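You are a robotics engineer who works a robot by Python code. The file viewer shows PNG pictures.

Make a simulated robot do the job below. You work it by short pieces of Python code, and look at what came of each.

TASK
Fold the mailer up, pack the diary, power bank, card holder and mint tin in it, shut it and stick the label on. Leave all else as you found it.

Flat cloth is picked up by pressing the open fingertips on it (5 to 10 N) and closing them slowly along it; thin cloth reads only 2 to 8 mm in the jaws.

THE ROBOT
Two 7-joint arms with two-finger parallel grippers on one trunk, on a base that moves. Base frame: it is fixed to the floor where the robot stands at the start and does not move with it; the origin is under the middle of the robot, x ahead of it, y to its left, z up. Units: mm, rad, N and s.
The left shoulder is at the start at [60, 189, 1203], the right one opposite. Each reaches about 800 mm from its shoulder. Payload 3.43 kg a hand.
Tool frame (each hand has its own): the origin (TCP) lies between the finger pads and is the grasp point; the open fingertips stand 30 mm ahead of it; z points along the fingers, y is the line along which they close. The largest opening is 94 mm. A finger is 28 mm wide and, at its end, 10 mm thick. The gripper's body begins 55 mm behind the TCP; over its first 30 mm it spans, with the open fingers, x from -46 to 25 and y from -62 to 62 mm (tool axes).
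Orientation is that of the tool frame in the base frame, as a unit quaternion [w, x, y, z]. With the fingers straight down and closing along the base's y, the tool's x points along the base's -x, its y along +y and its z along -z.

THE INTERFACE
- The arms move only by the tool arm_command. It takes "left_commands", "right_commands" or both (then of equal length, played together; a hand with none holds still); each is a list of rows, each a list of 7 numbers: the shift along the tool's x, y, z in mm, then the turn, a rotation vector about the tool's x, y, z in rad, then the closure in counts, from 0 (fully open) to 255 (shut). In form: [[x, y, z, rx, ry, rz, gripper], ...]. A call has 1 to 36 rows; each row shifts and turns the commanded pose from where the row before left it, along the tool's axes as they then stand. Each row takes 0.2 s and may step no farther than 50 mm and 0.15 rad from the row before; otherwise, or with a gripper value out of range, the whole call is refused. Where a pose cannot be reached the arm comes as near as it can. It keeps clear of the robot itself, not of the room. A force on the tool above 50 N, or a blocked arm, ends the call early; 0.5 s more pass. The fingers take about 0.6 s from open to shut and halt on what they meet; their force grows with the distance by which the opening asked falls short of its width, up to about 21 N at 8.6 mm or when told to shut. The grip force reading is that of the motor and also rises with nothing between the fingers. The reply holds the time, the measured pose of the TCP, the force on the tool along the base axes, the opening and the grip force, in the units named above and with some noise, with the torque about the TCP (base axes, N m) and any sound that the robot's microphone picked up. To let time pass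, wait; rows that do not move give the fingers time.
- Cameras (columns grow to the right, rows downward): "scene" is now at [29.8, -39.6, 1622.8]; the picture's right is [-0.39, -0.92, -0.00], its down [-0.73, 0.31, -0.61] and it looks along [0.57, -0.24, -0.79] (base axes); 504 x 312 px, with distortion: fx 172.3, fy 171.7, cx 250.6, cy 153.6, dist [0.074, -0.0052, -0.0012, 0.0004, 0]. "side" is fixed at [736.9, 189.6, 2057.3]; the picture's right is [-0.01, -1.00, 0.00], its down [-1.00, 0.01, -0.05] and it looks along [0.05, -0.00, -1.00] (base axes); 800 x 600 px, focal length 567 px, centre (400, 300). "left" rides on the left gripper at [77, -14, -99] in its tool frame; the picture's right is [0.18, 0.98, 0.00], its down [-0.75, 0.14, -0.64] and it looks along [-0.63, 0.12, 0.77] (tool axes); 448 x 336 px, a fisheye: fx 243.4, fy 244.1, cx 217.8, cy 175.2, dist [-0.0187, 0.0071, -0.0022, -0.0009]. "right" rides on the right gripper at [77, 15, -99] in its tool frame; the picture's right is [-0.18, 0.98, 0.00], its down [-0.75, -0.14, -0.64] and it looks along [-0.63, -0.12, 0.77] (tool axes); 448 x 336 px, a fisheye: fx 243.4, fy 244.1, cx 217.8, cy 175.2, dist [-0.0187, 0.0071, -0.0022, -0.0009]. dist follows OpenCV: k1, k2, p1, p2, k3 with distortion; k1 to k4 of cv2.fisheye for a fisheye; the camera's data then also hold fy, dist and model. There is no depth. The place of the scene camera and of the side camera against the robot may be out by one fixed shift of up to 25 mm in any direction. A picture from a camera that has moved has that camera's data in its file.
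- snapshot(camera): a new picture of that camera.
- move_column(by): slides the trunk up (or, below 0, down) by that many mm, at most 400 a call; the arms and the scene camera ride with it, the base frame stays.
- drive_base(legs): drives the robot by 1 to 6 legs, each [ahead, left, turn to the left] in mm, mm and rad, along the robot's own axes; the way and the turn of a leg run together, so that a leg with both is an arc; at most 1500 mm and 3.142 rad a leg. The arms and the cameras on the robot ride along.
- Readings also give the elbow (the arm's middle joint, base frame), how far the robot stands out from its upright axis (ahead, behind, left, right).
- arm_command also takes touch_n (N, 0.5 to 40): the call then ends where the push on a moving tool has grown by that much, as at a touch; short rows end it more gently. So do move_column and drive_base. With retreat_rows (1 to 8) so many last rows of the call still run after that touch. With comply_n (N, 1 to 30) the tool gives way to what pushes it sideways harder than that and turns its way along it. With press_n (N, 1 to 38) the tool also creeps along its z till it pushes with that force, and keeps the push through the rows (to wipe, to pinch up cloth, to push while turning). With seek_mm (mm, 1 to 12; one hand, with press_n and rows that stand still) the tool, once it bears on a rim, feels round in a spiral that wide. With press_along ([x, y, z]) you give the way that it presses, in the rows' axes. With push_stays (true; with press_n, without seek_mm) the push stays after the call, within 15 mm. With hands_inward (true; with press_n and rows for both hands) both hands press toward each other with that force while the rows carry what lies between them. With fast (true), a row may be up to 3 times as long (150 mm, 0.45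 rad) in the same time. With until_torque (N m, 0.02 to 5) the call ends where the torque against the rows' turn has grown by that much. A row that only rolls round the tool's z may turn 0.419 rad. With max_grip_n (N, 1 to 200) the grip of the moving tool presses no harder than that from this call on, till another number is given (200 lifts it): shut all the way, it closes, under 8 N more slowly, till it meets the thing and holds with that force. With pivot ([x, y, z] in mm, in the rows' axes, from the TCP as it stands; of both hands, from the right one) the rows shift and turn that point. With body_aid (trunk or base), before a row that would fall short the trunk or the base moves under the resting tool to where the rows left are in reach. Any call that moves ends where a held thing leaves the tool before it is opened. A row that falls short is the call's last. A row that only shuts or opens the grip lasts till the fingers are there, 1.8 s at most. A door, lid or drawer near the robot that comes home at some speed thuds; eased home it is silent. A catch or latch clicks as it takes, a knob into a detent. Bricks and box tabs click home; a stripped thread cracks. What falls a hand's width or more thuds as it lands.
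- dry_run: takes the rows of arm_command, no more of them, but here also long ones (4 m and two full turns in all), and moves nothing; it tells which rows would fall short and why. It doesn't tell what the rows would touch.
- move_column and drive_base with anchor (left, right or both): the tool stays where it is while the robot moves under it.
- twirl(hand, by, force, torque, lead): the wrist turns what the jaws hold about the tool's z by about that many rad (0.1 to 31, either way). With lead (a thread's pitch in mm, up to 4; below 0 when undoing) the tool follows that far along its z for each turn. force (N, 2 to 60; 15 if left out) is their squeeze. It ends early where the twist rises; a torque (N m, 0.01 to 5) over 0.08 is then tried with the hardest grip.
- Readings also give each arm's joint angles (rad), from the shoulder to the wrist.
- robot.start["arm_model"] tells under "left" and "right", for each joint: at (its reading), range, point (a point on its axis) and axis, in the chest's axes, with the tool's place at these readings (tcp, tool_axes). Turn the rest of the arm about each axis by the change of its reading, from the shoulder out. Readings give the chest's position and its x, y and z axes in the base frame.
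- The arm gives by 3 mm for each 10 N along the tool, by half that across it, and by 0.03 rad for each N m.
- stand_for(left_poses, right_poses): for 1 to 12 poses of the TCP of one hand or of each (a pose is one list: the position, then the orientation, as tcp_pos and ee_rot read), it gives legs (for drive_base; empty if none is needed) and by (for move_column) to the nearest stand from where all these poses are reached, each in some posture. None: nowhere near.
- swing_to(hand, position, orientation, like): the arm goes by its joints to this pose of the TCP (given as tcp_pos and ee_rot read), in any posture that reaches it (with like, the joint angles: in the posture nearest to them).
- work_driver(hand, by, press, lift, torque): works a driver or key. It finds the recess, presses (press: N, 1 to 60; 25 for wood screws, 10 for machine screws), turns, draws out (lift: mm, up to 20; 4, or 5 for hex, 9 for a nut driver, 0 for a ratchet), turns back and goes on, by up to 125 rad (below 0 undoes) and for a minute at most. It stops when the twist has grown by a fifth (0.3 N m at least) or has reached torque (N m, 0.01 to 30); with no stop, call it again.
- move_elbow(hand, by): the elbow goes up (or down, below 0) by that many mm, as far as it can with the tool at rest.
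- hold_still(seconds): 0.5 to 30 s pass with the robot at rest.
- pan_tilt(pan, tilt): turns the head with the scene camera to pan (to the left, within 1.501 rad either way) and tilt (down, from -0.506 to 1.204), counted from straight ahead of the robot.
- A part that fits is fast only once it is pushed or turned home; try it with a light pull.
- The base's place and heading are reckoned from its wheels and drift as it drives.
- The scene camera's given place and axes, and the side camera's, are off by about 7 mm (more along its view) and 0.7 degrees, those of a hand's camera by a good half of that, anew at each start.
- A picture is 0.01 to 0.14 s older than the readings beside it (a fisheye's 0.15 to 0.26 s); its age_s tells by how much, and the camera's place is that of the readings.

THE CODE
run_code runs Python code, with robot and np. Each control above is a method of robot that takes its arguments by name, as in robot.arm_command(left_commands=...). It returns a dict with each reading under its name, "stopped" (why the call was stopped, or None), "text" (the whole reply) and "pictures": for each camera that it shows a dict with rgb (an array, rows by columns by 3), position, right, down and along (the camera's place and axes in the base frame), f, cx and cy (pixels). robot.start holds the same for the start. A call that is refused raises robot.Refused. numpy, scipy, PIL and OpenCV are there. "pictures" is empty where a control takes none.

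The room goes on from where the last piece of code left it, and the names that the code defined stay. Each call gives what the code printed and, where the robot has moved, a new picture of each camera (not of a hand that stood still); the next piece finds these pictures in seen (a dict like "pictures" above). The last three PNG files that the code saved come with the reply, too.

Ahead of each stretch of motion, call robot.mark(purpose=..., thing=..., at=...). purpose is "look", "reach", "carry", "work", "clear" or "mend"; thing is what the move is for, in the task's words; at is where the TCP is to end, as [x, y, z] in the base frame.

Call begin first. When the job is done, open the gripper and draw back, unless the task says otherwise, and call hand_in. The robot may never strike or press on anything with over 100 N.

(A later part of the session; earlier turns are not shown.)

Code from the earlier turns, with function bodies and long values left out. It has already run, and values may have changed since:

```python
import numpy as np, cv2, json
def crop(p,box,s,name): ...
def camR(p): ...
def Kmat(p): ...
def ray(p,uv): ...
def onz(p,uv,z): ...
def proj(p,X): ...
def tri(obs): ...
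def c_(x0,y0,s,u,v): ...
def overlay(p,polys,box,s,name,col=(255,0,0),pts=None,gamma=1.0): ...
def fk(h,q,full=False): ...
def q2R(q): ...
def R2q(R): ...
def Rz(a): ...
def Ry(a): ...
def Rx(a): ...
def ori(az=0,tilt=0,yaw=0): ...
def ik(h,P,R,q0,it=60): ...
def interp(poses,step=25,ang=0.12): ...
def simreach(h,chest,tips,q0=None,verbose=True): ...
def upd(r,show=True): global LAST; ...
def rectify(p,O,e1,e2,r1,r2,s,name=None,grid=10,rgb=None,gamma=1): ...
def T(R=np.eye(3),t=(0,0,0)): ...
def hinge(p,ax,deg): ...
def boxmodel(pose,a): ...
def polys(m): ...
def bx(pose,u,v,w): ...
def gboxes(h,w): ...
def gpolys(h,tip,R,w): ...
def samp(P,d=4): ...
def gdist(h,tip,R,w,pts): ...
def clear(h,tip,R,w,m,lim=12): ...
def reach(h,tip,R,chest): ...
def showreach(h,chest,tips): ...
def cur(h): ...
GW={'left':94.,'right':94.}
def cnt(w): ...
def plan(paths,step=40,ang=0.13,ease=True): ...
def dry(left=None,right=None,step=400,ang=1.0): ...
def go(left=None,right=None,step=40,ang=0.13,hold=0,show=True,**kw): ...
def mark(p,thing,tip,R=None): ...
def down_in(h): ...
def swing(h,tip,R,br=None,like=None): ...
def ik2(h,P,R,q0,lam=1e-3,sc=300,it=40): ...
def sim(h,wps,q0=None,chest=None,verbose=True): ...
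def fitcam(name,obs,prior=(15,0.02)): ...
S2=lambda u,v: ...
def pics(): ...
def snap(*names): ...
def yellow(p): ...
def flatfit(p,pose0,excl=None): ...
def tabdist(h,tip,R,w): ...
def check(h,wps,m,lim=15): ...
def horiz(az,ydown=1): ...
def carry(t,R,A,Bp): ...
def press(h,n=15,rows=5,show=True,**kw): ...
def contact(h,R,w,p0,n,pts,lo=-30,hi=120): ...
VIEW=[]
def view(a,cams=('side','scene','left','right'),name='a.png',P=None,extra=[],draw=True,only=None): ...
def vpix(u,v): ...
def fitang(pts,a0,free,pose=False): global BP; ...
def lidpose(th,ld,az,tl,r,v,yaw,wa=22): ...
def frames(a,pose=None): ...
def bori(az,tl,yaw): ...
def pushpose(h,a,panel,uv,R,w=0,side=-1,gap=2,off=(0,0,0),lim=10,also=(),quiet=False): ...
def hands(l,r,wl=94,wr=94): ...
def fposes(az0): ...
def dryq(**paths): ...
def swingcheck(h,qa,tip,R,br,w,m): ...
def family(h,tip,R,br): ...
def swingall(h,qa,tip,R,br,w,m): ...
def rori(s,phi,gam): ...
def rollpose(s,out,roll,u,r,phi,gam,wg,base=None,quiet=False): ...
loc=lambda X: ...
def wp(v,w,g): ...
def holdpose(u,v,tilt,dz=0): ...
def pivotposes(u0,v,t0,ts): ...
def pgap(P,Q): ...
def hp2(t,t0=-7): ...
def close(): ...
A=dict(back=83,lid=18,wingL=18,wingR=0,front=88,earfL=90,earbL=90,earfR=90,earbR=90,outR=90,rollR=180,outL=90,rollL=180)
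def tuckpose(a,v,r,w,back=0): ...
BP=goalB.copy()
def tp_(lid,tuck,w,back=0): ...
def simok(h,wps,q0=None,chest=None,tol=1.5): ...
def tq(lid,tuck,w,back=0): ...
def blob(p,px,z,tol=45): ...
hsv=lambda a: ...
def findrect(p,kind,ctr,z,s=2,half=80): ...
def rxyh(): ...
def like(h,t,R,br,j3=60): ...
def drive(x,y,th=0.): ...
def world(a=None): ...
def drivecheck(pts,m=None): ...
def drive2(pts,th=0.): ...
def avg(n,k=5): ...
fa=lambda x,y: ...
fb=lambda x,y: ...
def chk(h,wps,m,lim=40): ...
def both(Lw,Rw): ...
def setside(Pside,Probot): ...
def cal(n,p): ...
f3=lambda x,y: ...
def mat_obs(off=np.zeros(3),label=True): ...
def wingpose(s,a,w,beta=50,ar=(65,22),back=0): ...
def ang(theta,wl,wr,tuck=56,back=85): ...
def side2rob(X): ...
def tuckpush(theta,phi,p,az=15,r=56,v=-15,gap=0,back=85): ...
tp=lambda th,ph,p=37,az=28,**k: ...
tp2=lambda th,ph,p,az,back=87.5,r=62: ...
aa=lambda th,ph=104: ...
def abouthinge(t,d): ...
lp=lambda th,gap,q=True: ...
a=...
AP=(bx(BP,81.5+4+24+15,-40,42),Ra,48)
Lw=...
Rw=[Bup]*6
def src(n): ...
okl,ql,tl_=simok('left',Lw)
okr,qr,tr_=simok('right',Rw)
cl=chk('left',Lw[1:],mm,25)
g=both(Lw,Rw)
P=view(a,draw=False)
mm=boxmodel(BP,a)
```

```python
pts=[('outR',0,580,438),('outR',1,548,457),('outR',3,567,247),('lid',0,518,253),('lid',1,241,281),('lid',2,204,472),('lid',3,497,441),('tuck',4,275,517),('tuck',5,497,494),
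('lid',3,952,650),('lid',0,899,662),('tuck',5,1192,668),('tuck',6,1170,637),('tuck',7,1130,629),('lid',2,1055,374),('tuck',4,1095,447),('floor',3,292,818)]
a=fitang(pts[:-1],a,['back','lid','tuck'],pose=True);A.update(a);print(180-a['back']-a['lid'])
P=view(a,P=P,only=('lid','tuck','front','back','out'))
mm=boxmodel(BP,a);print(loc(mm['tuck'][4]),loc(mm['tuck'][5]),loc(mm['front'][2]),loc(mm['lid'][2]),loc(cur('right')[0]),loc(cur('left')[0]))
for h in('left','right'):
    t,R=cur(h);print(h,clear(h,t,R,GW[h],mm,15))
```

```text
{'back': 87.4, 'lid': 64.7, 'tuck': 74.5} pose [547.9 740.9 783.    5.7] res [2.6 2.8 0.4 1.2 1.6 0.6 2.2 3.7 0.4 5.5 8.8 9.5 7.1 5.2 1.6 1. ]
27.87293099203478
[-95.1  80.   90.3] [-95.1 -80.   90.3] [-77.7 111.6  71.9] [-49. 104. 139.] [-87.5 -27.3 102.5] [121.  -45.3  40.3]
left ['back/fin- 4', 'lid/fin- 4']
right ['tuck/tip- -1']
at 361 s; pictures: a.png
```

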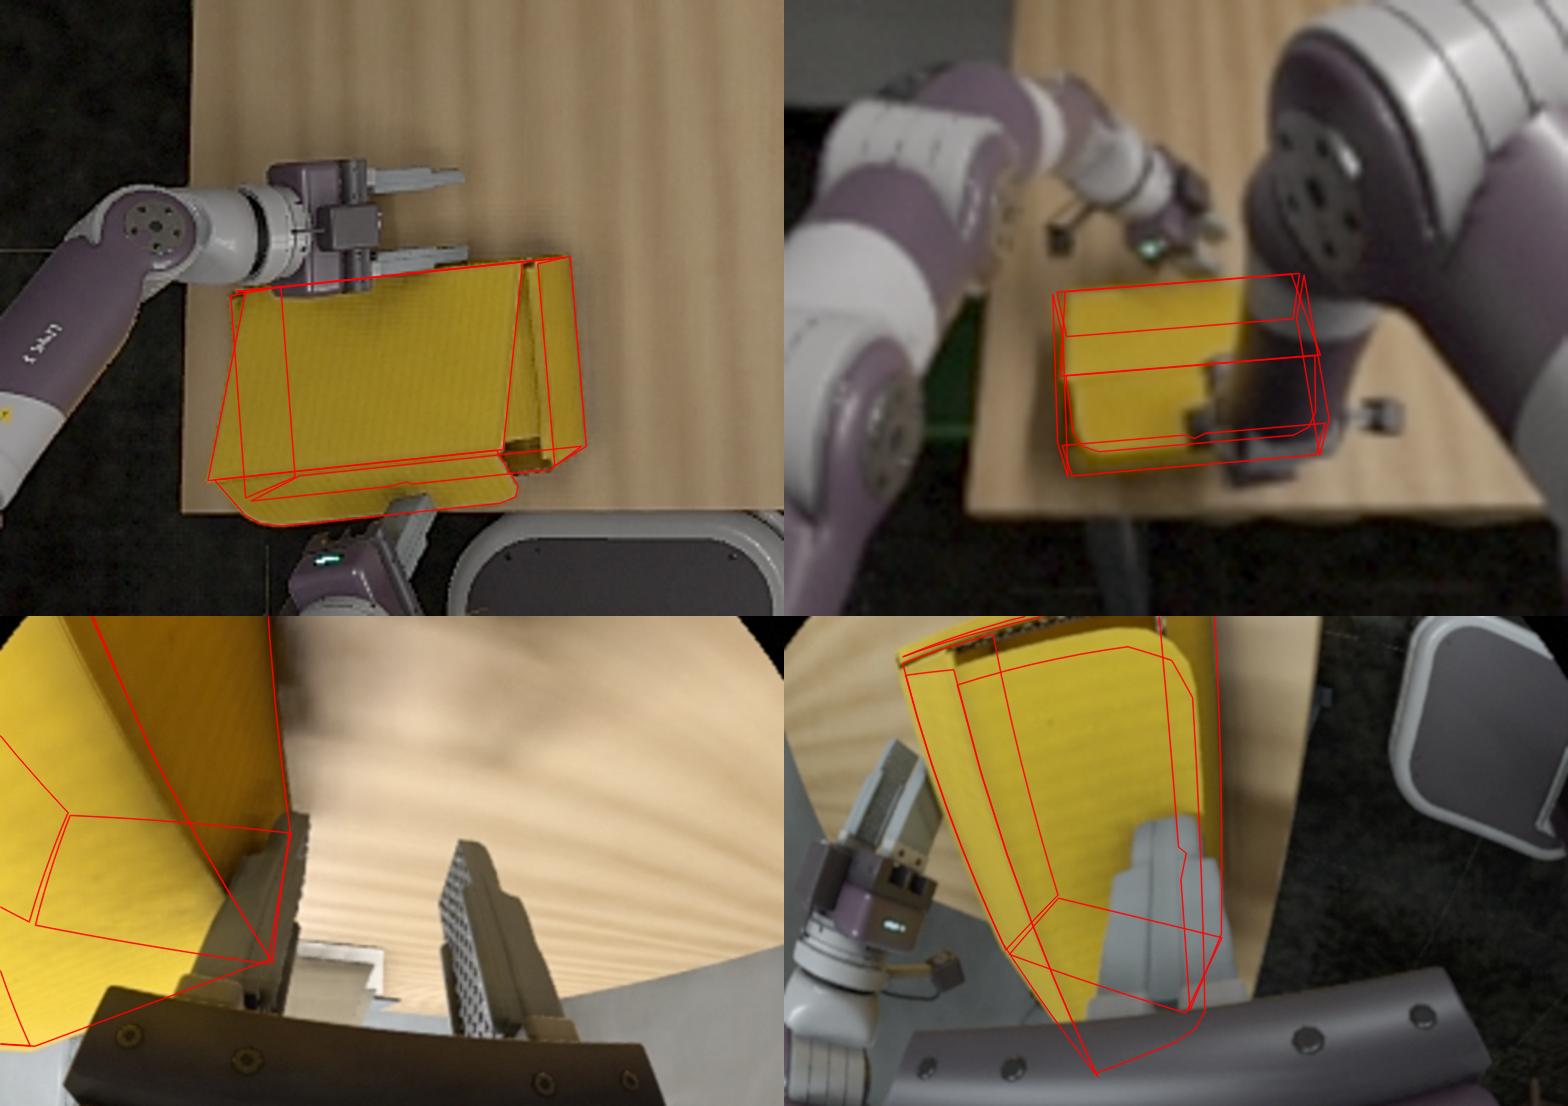

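```python
tB,RB=cur('right');mm=boxmodel(BP,a);Hg=np.array(loc(mm['lid'][0]))[[0,2]]
def cont(th,ph,r=45):
    t=np.radians(th);al=np.radians(th+90-ph);e=Hg+143.4*np.array([-np.cos(t),np.sin(t)]);return e-r*np.array([np.sin(al),np.cos(al)])
c0=cont(180-a['back']-a['lid'],a['tuck'])
cs=[np.array([x,y,0.]) for x in(-13,13) for y in(-9,9)];nin=Rz(BP[3])@np.array([.9,0,-.4]);cB=max(cs,key=lambda c:(RB@c)@nin);print(cB,loc(tB+RB@cB),c0,np.round(bori(10,24,100)-RB,2))
C0=tB+RB@cB
def Bp(th,ph,p,step=8):
    R=bori(9,p,99);d=cont(th,ph)-c0;return (C0+Rz(BP[3])@np.array([d[0],0,d[1]])-R@cB,R,0,step)
W=[Bp(30,88,22),Bp(29.5,103,20)]
ok,q,t=simok('right',W);print(t,[loc(w[0]) for w in W],clear('right',W[-1][0],W[-1][1],0,boxmodel(BP,aa(29.5,103)),15))
g=both([cur('left')+(48,)]*2,W)
if ok and g>20:
    mark('work','mailer (push the tuck in past the front wall)',W[-1][0],W[-1][1])
    r=go(right=W,hold=2,touch_n=9)
    P=view(aa(29.5,103),only=('lid','tuck','front'))
```

```text
[13. -9.  0.] [-77.9 -39.2 106.2] [-80.  106.3] [[ 0.1  0.  -0. ]
 [ 0.  -0.1  0. ]
 [ 0.   0.  -0. ]]
   [473, 706, 885] [-27, 18, 56, 100, 16, -16, -94] miss 0 margin 35 minj6 16
   [483, 707, 879] [-26, 21, 53, 97, 18, -12, -97] miss 0 margin 38 minj6 12
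 [array([-78.5, -27.7, 102. ]), array([-68.1, -27.7,  96.2])] ['tuck/tip- -2']
  hands 119
t 362.2 stopped: None
left tip [672.4 707.9 823.1] dir [0.05, -0.56, -0.83] F [2.4, 0.0, 1.4] T [-0.02, 0.06, 0.0] w 47.7 gf 0.0 q [-11, 80, 14, 41, -131, -46, 70]
right tip [483.  708.  881.2] dir [0.32, 0.09, -0.94] F [-3.5, 0.9, 1.3] T [-0.05, 0.05, -0.02] w 0.0 gf 0.9 q [-25, 21, 53, 98, 18, -12, -96]
  > right joints allow a turn about the tool's z of: [6.283, -1.396]
  > stops so far: 2, the hardest at 74 N
at 362 s; pictures: scene, right, side, a.png
```

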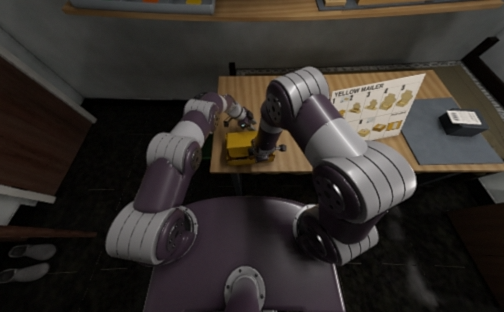

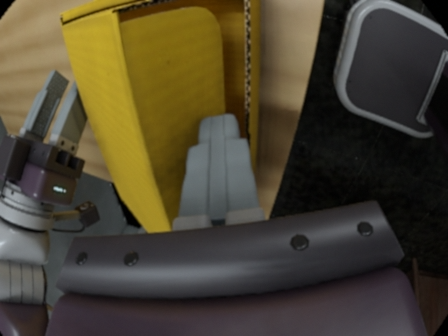

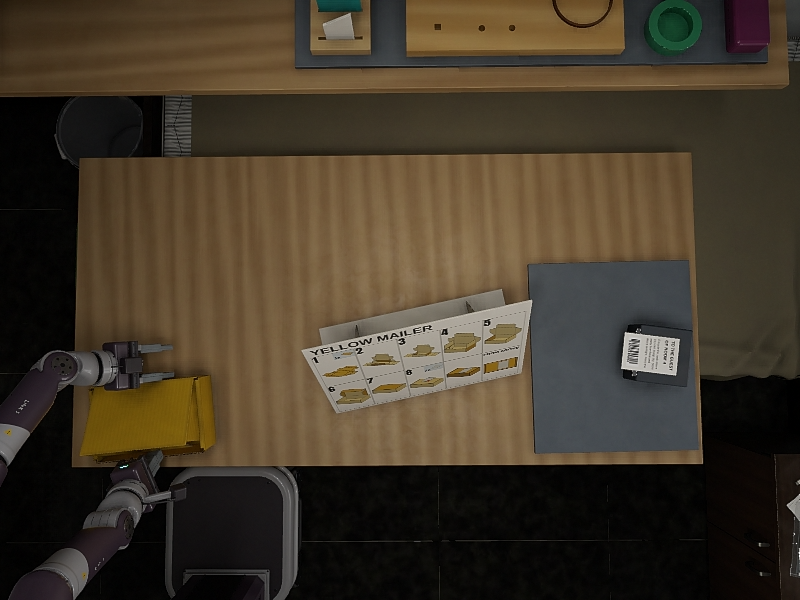

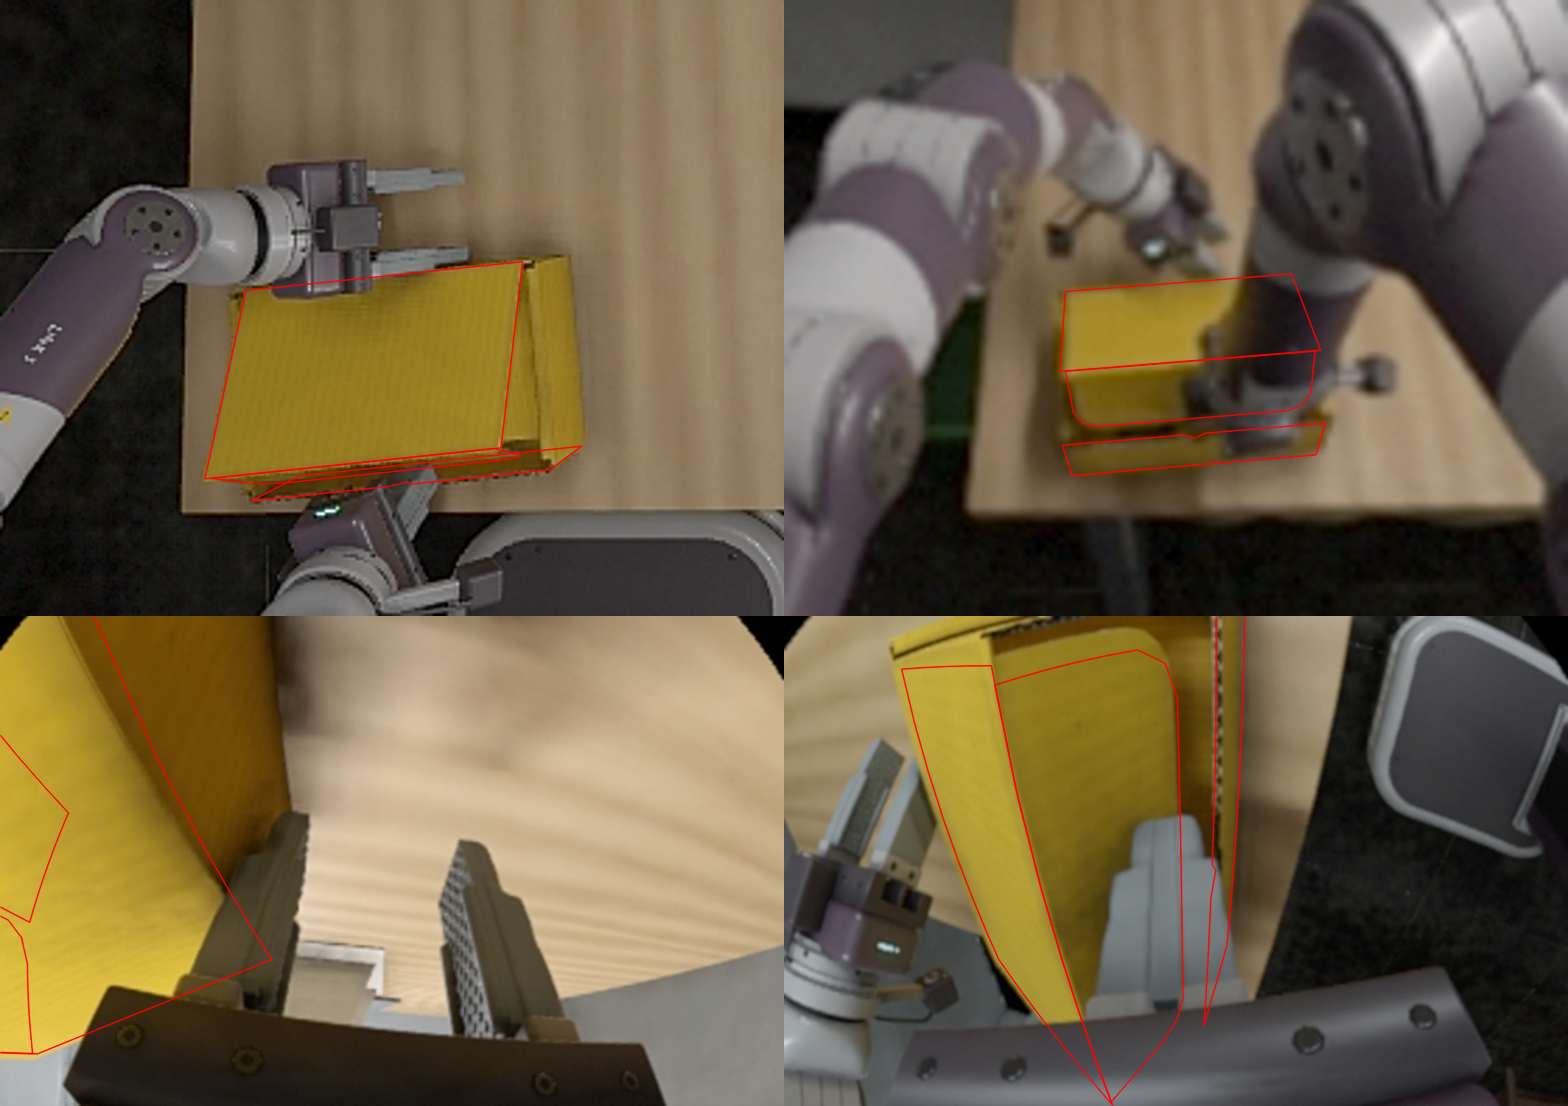

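```python
W=[Bp(25.5,102,20),Bp(21.3,100,20)]
ok,q,t=simok('right',W);mm2=boxmodel(BP,aa(21.3,100));print(t,[loc(w[0]) for w in W],clear('right',W[-1][0],W[-1][1],0,mm2,15),loc(mm2['tuck'][4]))
if ok:
    mark('work','mailer (lower the tuck behind the front wall)',W[-1][0],W[-1][1])
    r=go(right=W,hold=2,touch_n=8)
    P=view(aa(21.3,100),only=('lid','tuck','front'))
```

```text
[480, 706, 870] [-26, 23, 55, 96, 17, -13, -95] miss 0 margin 40 minj6 13
   [478, 706, 860] [-26, 24, 56, 95, 15, -15, -94] miss 0 margin 39 minj6 14
 [array([-70.5, -27.7,  86.7]), array([-73. , -27.7,  76.7])] ['front/tip+ 2', 'tuck/tip- -2'] [-69.   80.   58.3]
t 363.7 stopped: None
left tip [672.4 707.9 823.2] dir [0.05, -0.56, -0.83] F [2.1, -0.1, 1.0] T [0.0, 0.02, 0.03] w 47.8 gf 0.2 q [-11, 80, 15, 41, -131, -46, 70]
right tip [479.  705.3 858.9] dir [0.33, 0.08, -0.94] F [-2.6, 1.9, 1.6] T [0.04, 0.05, 0.05] w 0.0 gf 1.7 q [-26, 24, 56, 96, 17, -16, -95]
  > right joints allow a turn about the tool's z of: [6.283, -1.396]
  > stops so far: 2, the hardest at 74 N
at 364 s; pictures: scene, right, side, a.png
```

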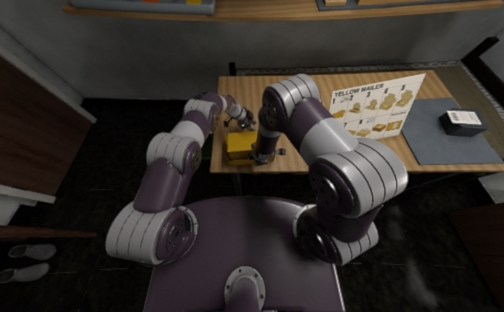

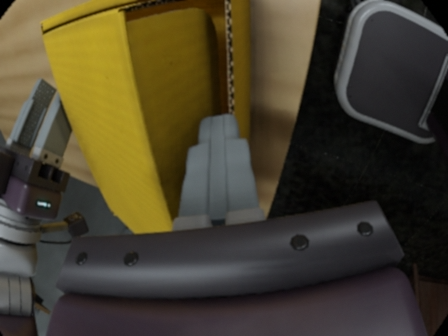

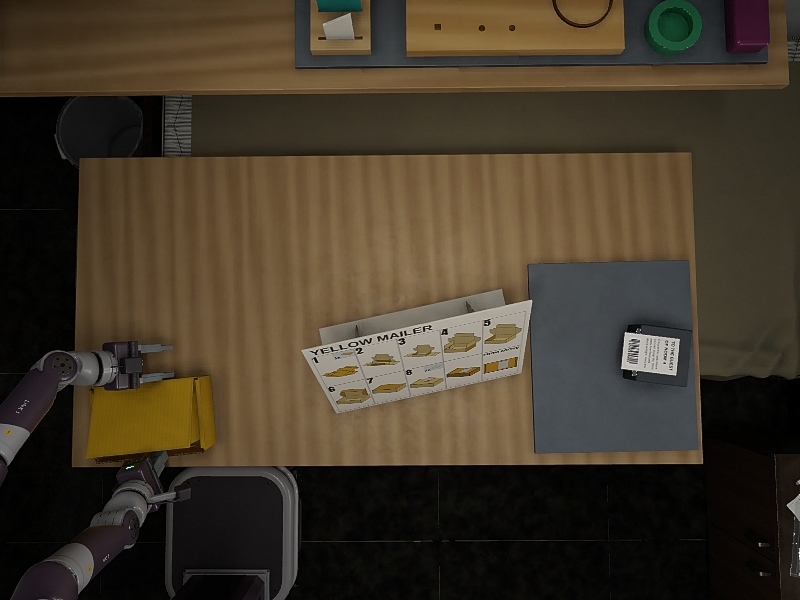

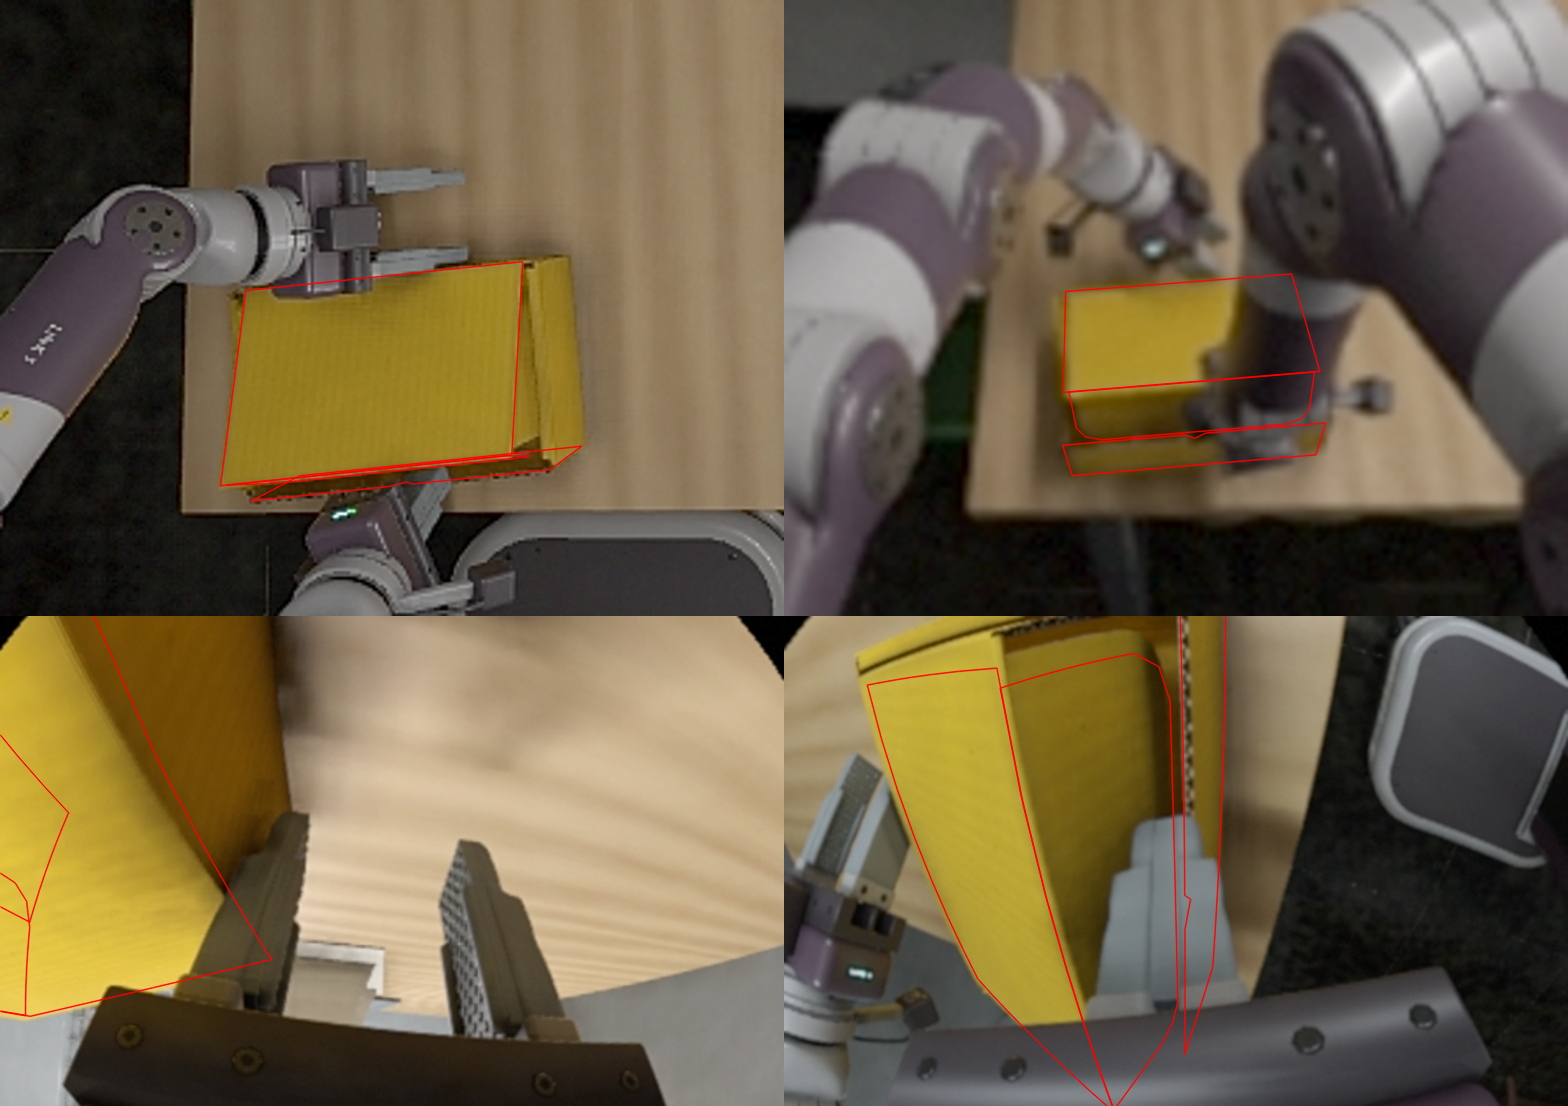

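```python
a=aa(21.3,100);A.update(a);tB,RB=cur('right');l0=loc(tB);print(l0)
Rp=bori(9,22,99)
W=[(bx(BP,-86,-27,81),Rp,0,8),(bx(BP,-84,-24,126),Rp,0,24),(bx(BP,-64,-21,140),Rp,0,24),(bx(BP,-38,-20,130),Rp,0,15)]
ok,q,t=simok('right',W);print(t);c=chk('right',W[1:],boxmodel(BP,aa(22,92)),20);print(clear('right',W[-1][0],Rp,0,boxmodel(BP,aa(22,92)),20))
for w in W: print(clear('right',w[0],Rp,0,boxmodel(BP,aa(22,92)),20))
g=both([cur('left')+(48,)]*4,W)
Wp=[(bx(BP,-42,-20,100),Rp,0,8),(bx(BP,-45,-20,73),Rp,0,8)]
print(simok('right',W+Wp)[2]);both([cur('left')+(48,)]*6,W+Wp)
if ok and g>25:
    mark('reach','mailer lid',W[-1][0],Rp)
    r=go(right=W)
    P=view(aa(21.3,94),only=('lid','tuck','front'))
```

```text
[-72.  -28.6  75.9]
   [465, 706, 864] [-28, 21, 58, 98, 15, -19, -92] miss 0 margin 37 minj6 17
   [467, 709, 909] [-28, 14, 53, 105, 20, -14, -97] miss 0 margin 32 minj6 14
   [486, 714, 923] [-27, 16, 47, 105, 25, -11, -103] miss 0 margin 33 minj6 11
   [512, 717, 913] [-26, 22, 45, 100, 26, -9, -105] miss 0 margin 36 minj6 9

  right {'front': (18, 'tip+', [475, 706, 876]), 'lid': (3, 'tip+', [512, 717, 913]), 'tuck': (0, 'tip-', [475, 706, 876])}
['lid/tip+ 3', 'tuck/tip+ 6']
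['front/tip- 11', 'tuck/tip- 4']
['lid/tip- 18', 'tuck/tip- 18']
['lid/tip- 16', 'tuck/tip- 16']
['lid/tip+ 3', 'tuck/tip+ 6']
  hands 95
   [465, 706, 864] [-28, 21, 58, 98, 15, -19, -92] miss 0 margin 37 minj6 17
   [467, 709, 909] [-28, 14, 53, 105, 20, -14, -97] miss 0 margin 32 minj6 14
   [486, 714, 923] [-27, 16, 47, 105, 25, -11, -103] miss 0 margin 33 minj6 11
   [512, 717, 913] [-26, 22, 45, 100, 26, -9, -105] miss 0 margin 36 minj6 9
   [508, 717, 883] [-26, 24, 51, 95, 20, -12, -100] miss 0 margin 40 minj6 10
   [505, 717, 856] [-26, 28, 54, 90, 17, -14, -96] miss 0 margin 41 minj6 13

  hands 95
t 365.8 stopped: None
left tip [671.3 707.9 823.9] dir [0.05, -0.56, -0.83] F [0.6, 0.2, -0.2] T [-0.01, -0.02, 0.0] w 48.3 gf 0.0 q [-11, 79, 15, 41, -131, -46, 69]
right tip [512.8 717.5 911. ] dir [0.36, 0.1, -0.93] F [0.0, -0.2, 0.0] T [0.01, 0.0, -0.03] w 0.0 gf 1.4 q [-25, 22, 45, 101, 25, -10, -104]
  > right joints allow a turn about the tool's z of: [6.283, -1.222]
  > stops so far: 2, the hardest at 74 N
at 366 s; pictures: scene, right, side, a.png
```

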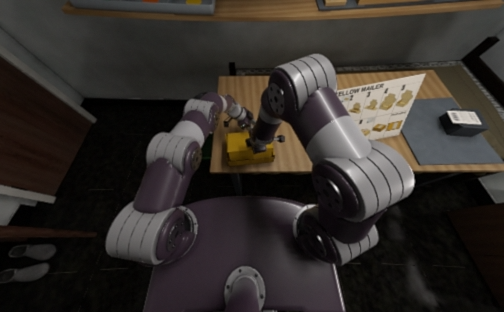

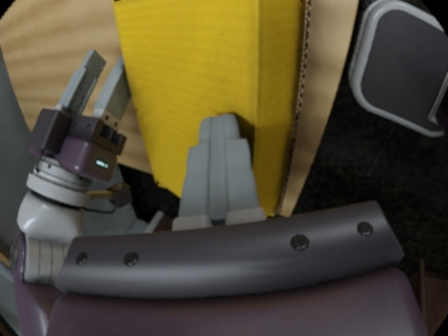

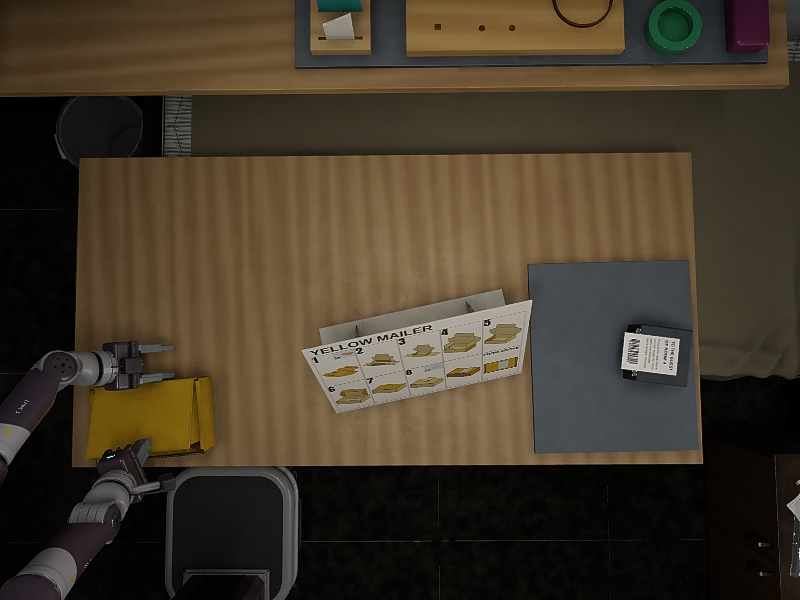

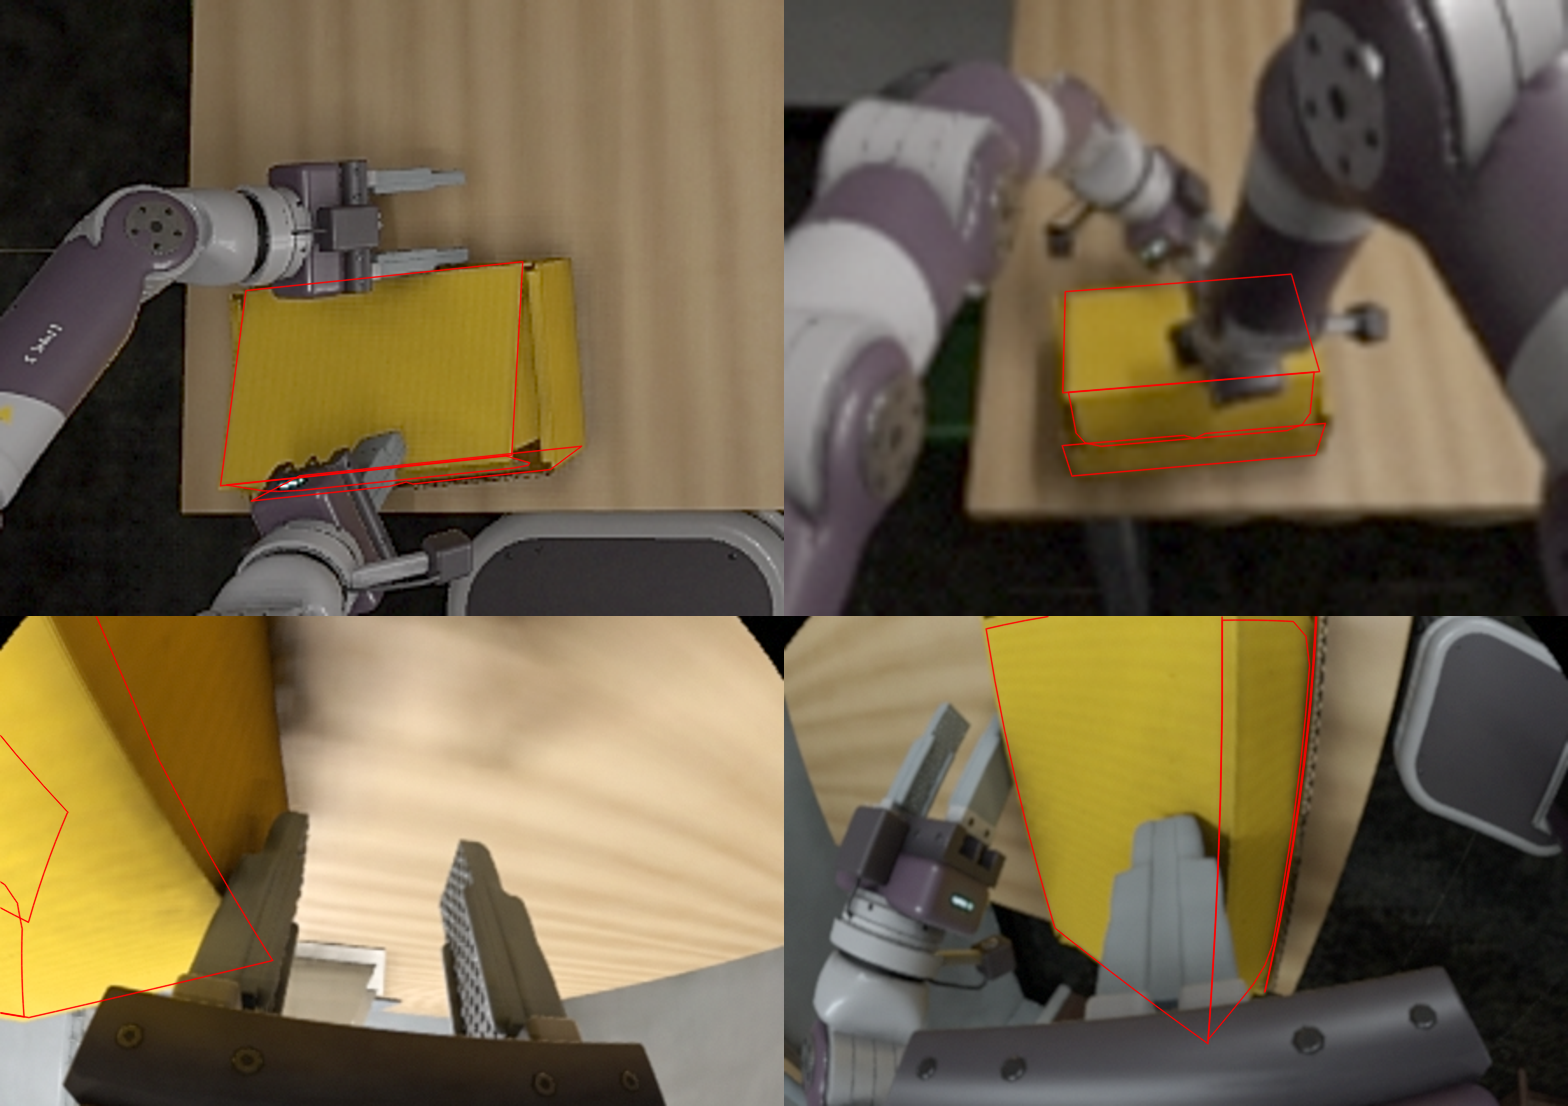

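```python
Wp=[(bx(BP,-42,-20,101),Rp,0,8),(bx(BP,-46,-20,75),Rp,0,8)]
mark('work','mailer lid (press it shut)',Wp[-1][0],Rp)
r=go(right=Wp,hold=3,touch_n=12)
print(r['text'][-600:]);print(loc(cur('right')[0]))
P=view(aa(0,90),only=('lid','front'))
```

```text
t 368.7 stopped: None
left tip [670.8 707.9 823.7] dir [0.05, -0.56, -0.83] F [-0.6, -0.1, 0.2] T [0.0, -0.01, 0.02] w 48.4 gf 0.0 q [-11, 79, 15, 41, -131, -46, 69]
right tip [503.7 717.9 859.7] dir [0.37, 0.1, -0.93] F [1.4, 0.2, 1.7] T [0.0, -0.06, 0.02] w 0.0 gf 1.3 q [-26, 28, 52, 94, 18, -15, -96]
  > right joints allow a turn about the tool's z of: [6.283, -1.396]
  > stops so far: 2, the hardest at 74 N
.48, -0.45, 1.83]
right_wrist_torque: [0.0, -0.06, 0.02]
right_gripper_width: 0.0
right_grip_force: 1.3
right_joint angles: [-0.456, 0.485, 0.901, 1.634, 0.319, -0.267, -1.684]
right_elbow: [356.4, 662.9, 1344.1]
right joints allow a turn about the tool's z of: [6.283, -1.396]
trunk travel left (down, up): [-775.0, 215.0]
robot x, y, heading: [81.9, 742.7, 0.016]
stands out: [633.0, 246.0, 266.0, 276.0]
chest position: [84.8, 745.6, 1206.8]
chest axes: [[0.9999, 0.0145, -0.0023], [-0.0145, 0.9999, 0.0], [0.0023, 0.0001, 1.0]]
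head pan, tilt: [-0.002, 1.101]
stops so far: 2, the hardest at 74 N
[-46.3 -18.6  76.7]
at 369 s; pictures: scene, right, side, a.png
```

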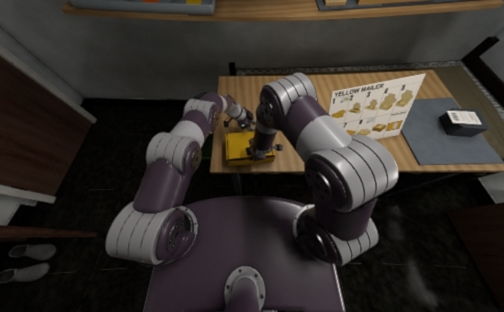

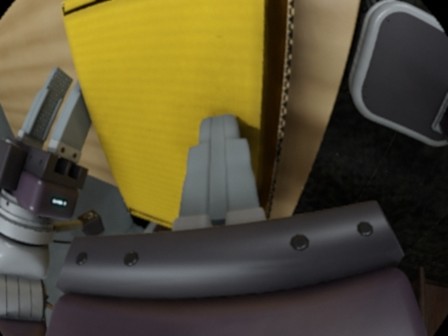

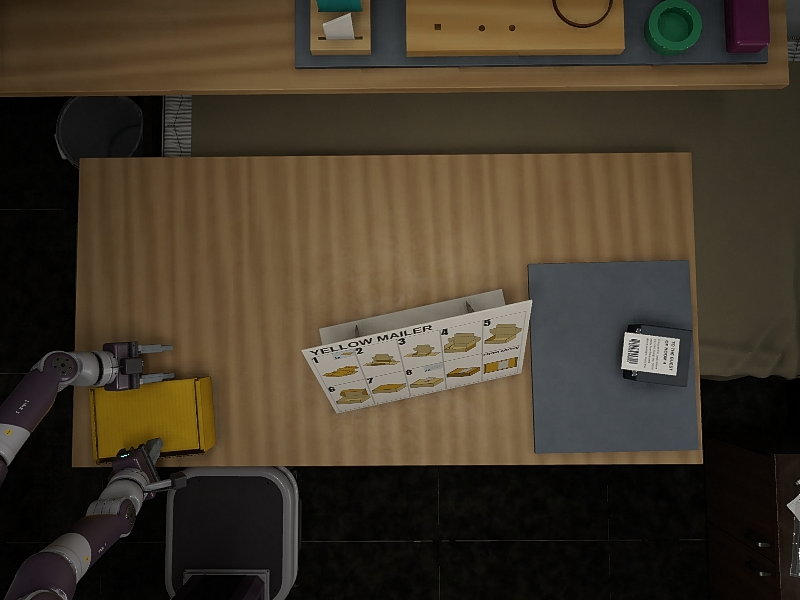

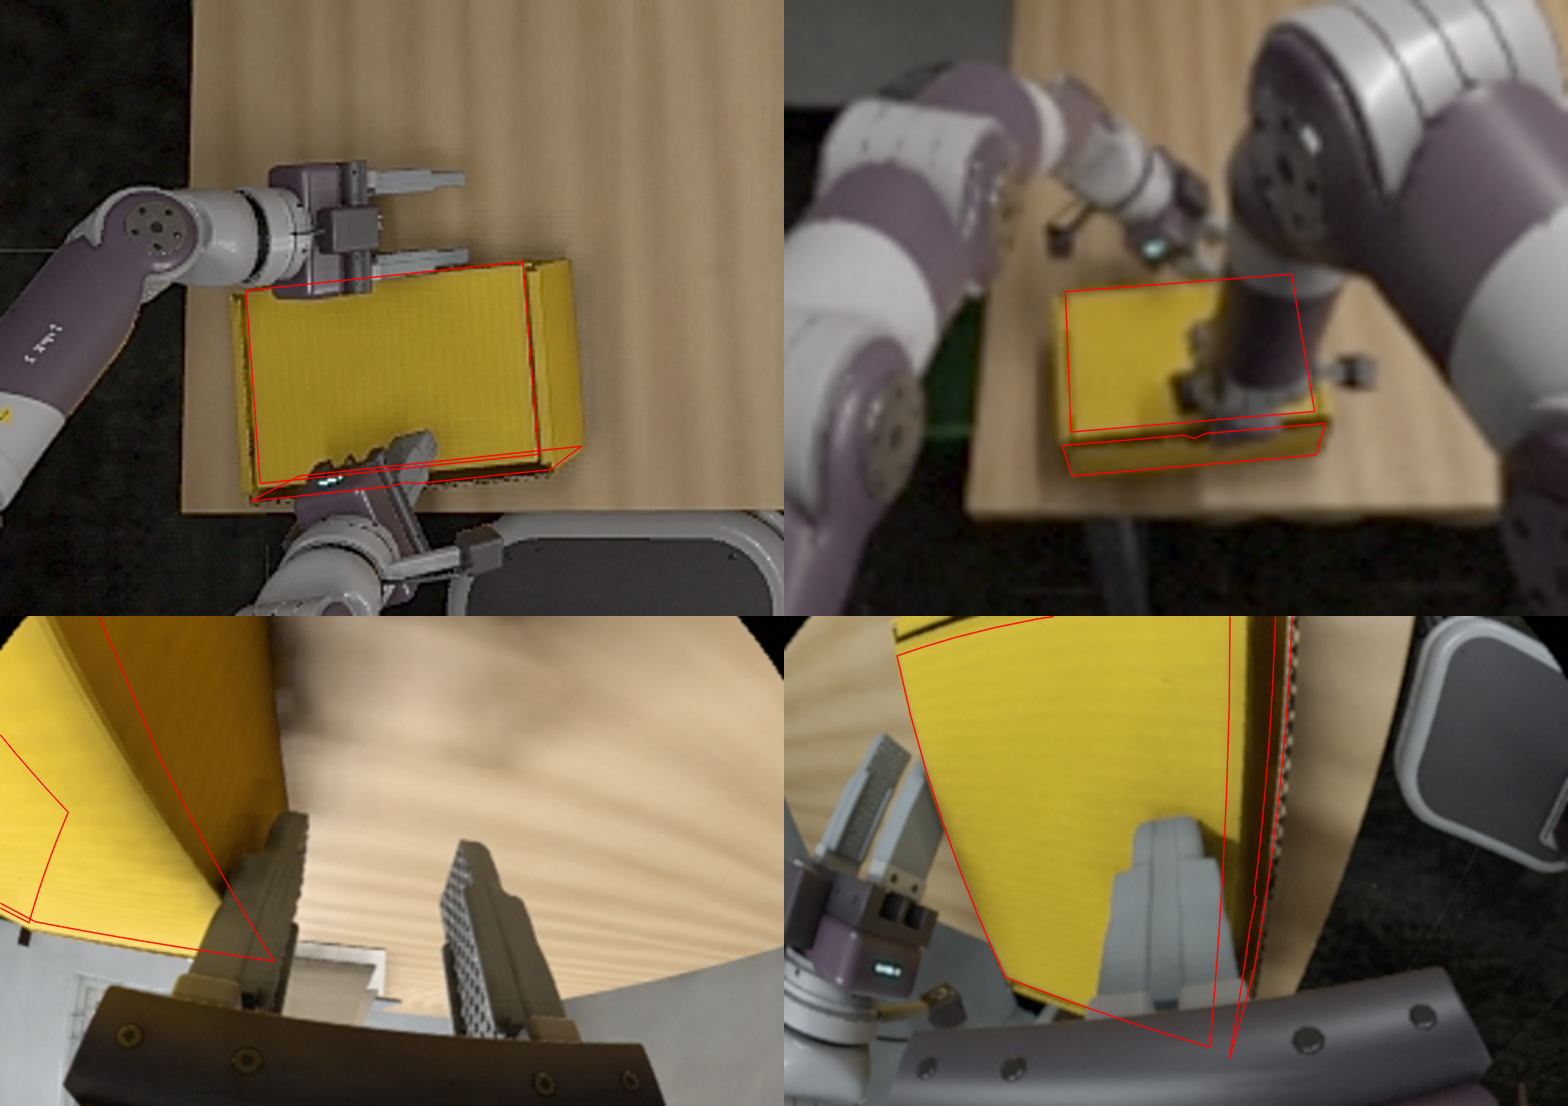

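```python
Wp=[(bx(BP,-46.3,-18.6,67),Rp,0,2.5)]
r=go(right=Wp,hold=3,touch_n=6)
print(r['stopped'],loc(cur('right')[0]),[l for l in r['text'].split('\n') if 'sound' in l.lower() or 'click' in l.lower() or 'mean' in l.lower()])
P=view(aa(0,90),draw=False)
```

```text
t 370.2 stopped: stopped in row 5 (right hand): the force on the tool changed by as much as was asked; the commanded pose now lies on the row's line, as far along as the tool got
left tip [670.1 707.9 824.7] dir [0.05, -0.56, -0.83] F [-0.6, -0.1, 0.2] T [0.01, 0.01, 0.0] w 48.4 gf 0.1 q [-11, 79, 15, 41, -131, -46, 69]
right tip [503.6 717.1 853.6] dir [0.36, 0.09, -0.93] F [-0.6, 0.5, 3.7] T [-0.04, 0.02, 0.01] w 0.0 gf 1.5 q [-26, 29, 52, 93, 18, -16, -96]
  > right joints allow a turn about the tool's z of: [6.283, -1.396]
  > stops so far: 2, the hardest at 74 N
  > stopped in row 5 (right hand): the force on the tool changed by as much as was asked; the commanded pose now lies on the row's line, as far along as the tool got
stopped in row 5 (right hand): the force on the tool changed by as much as was asked; the commanded pose now lies on the row's line, as far along as the tool got [-46.4 -19.3  70.6] []
at 370 s; pictures: scene, right, side, a.png
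```

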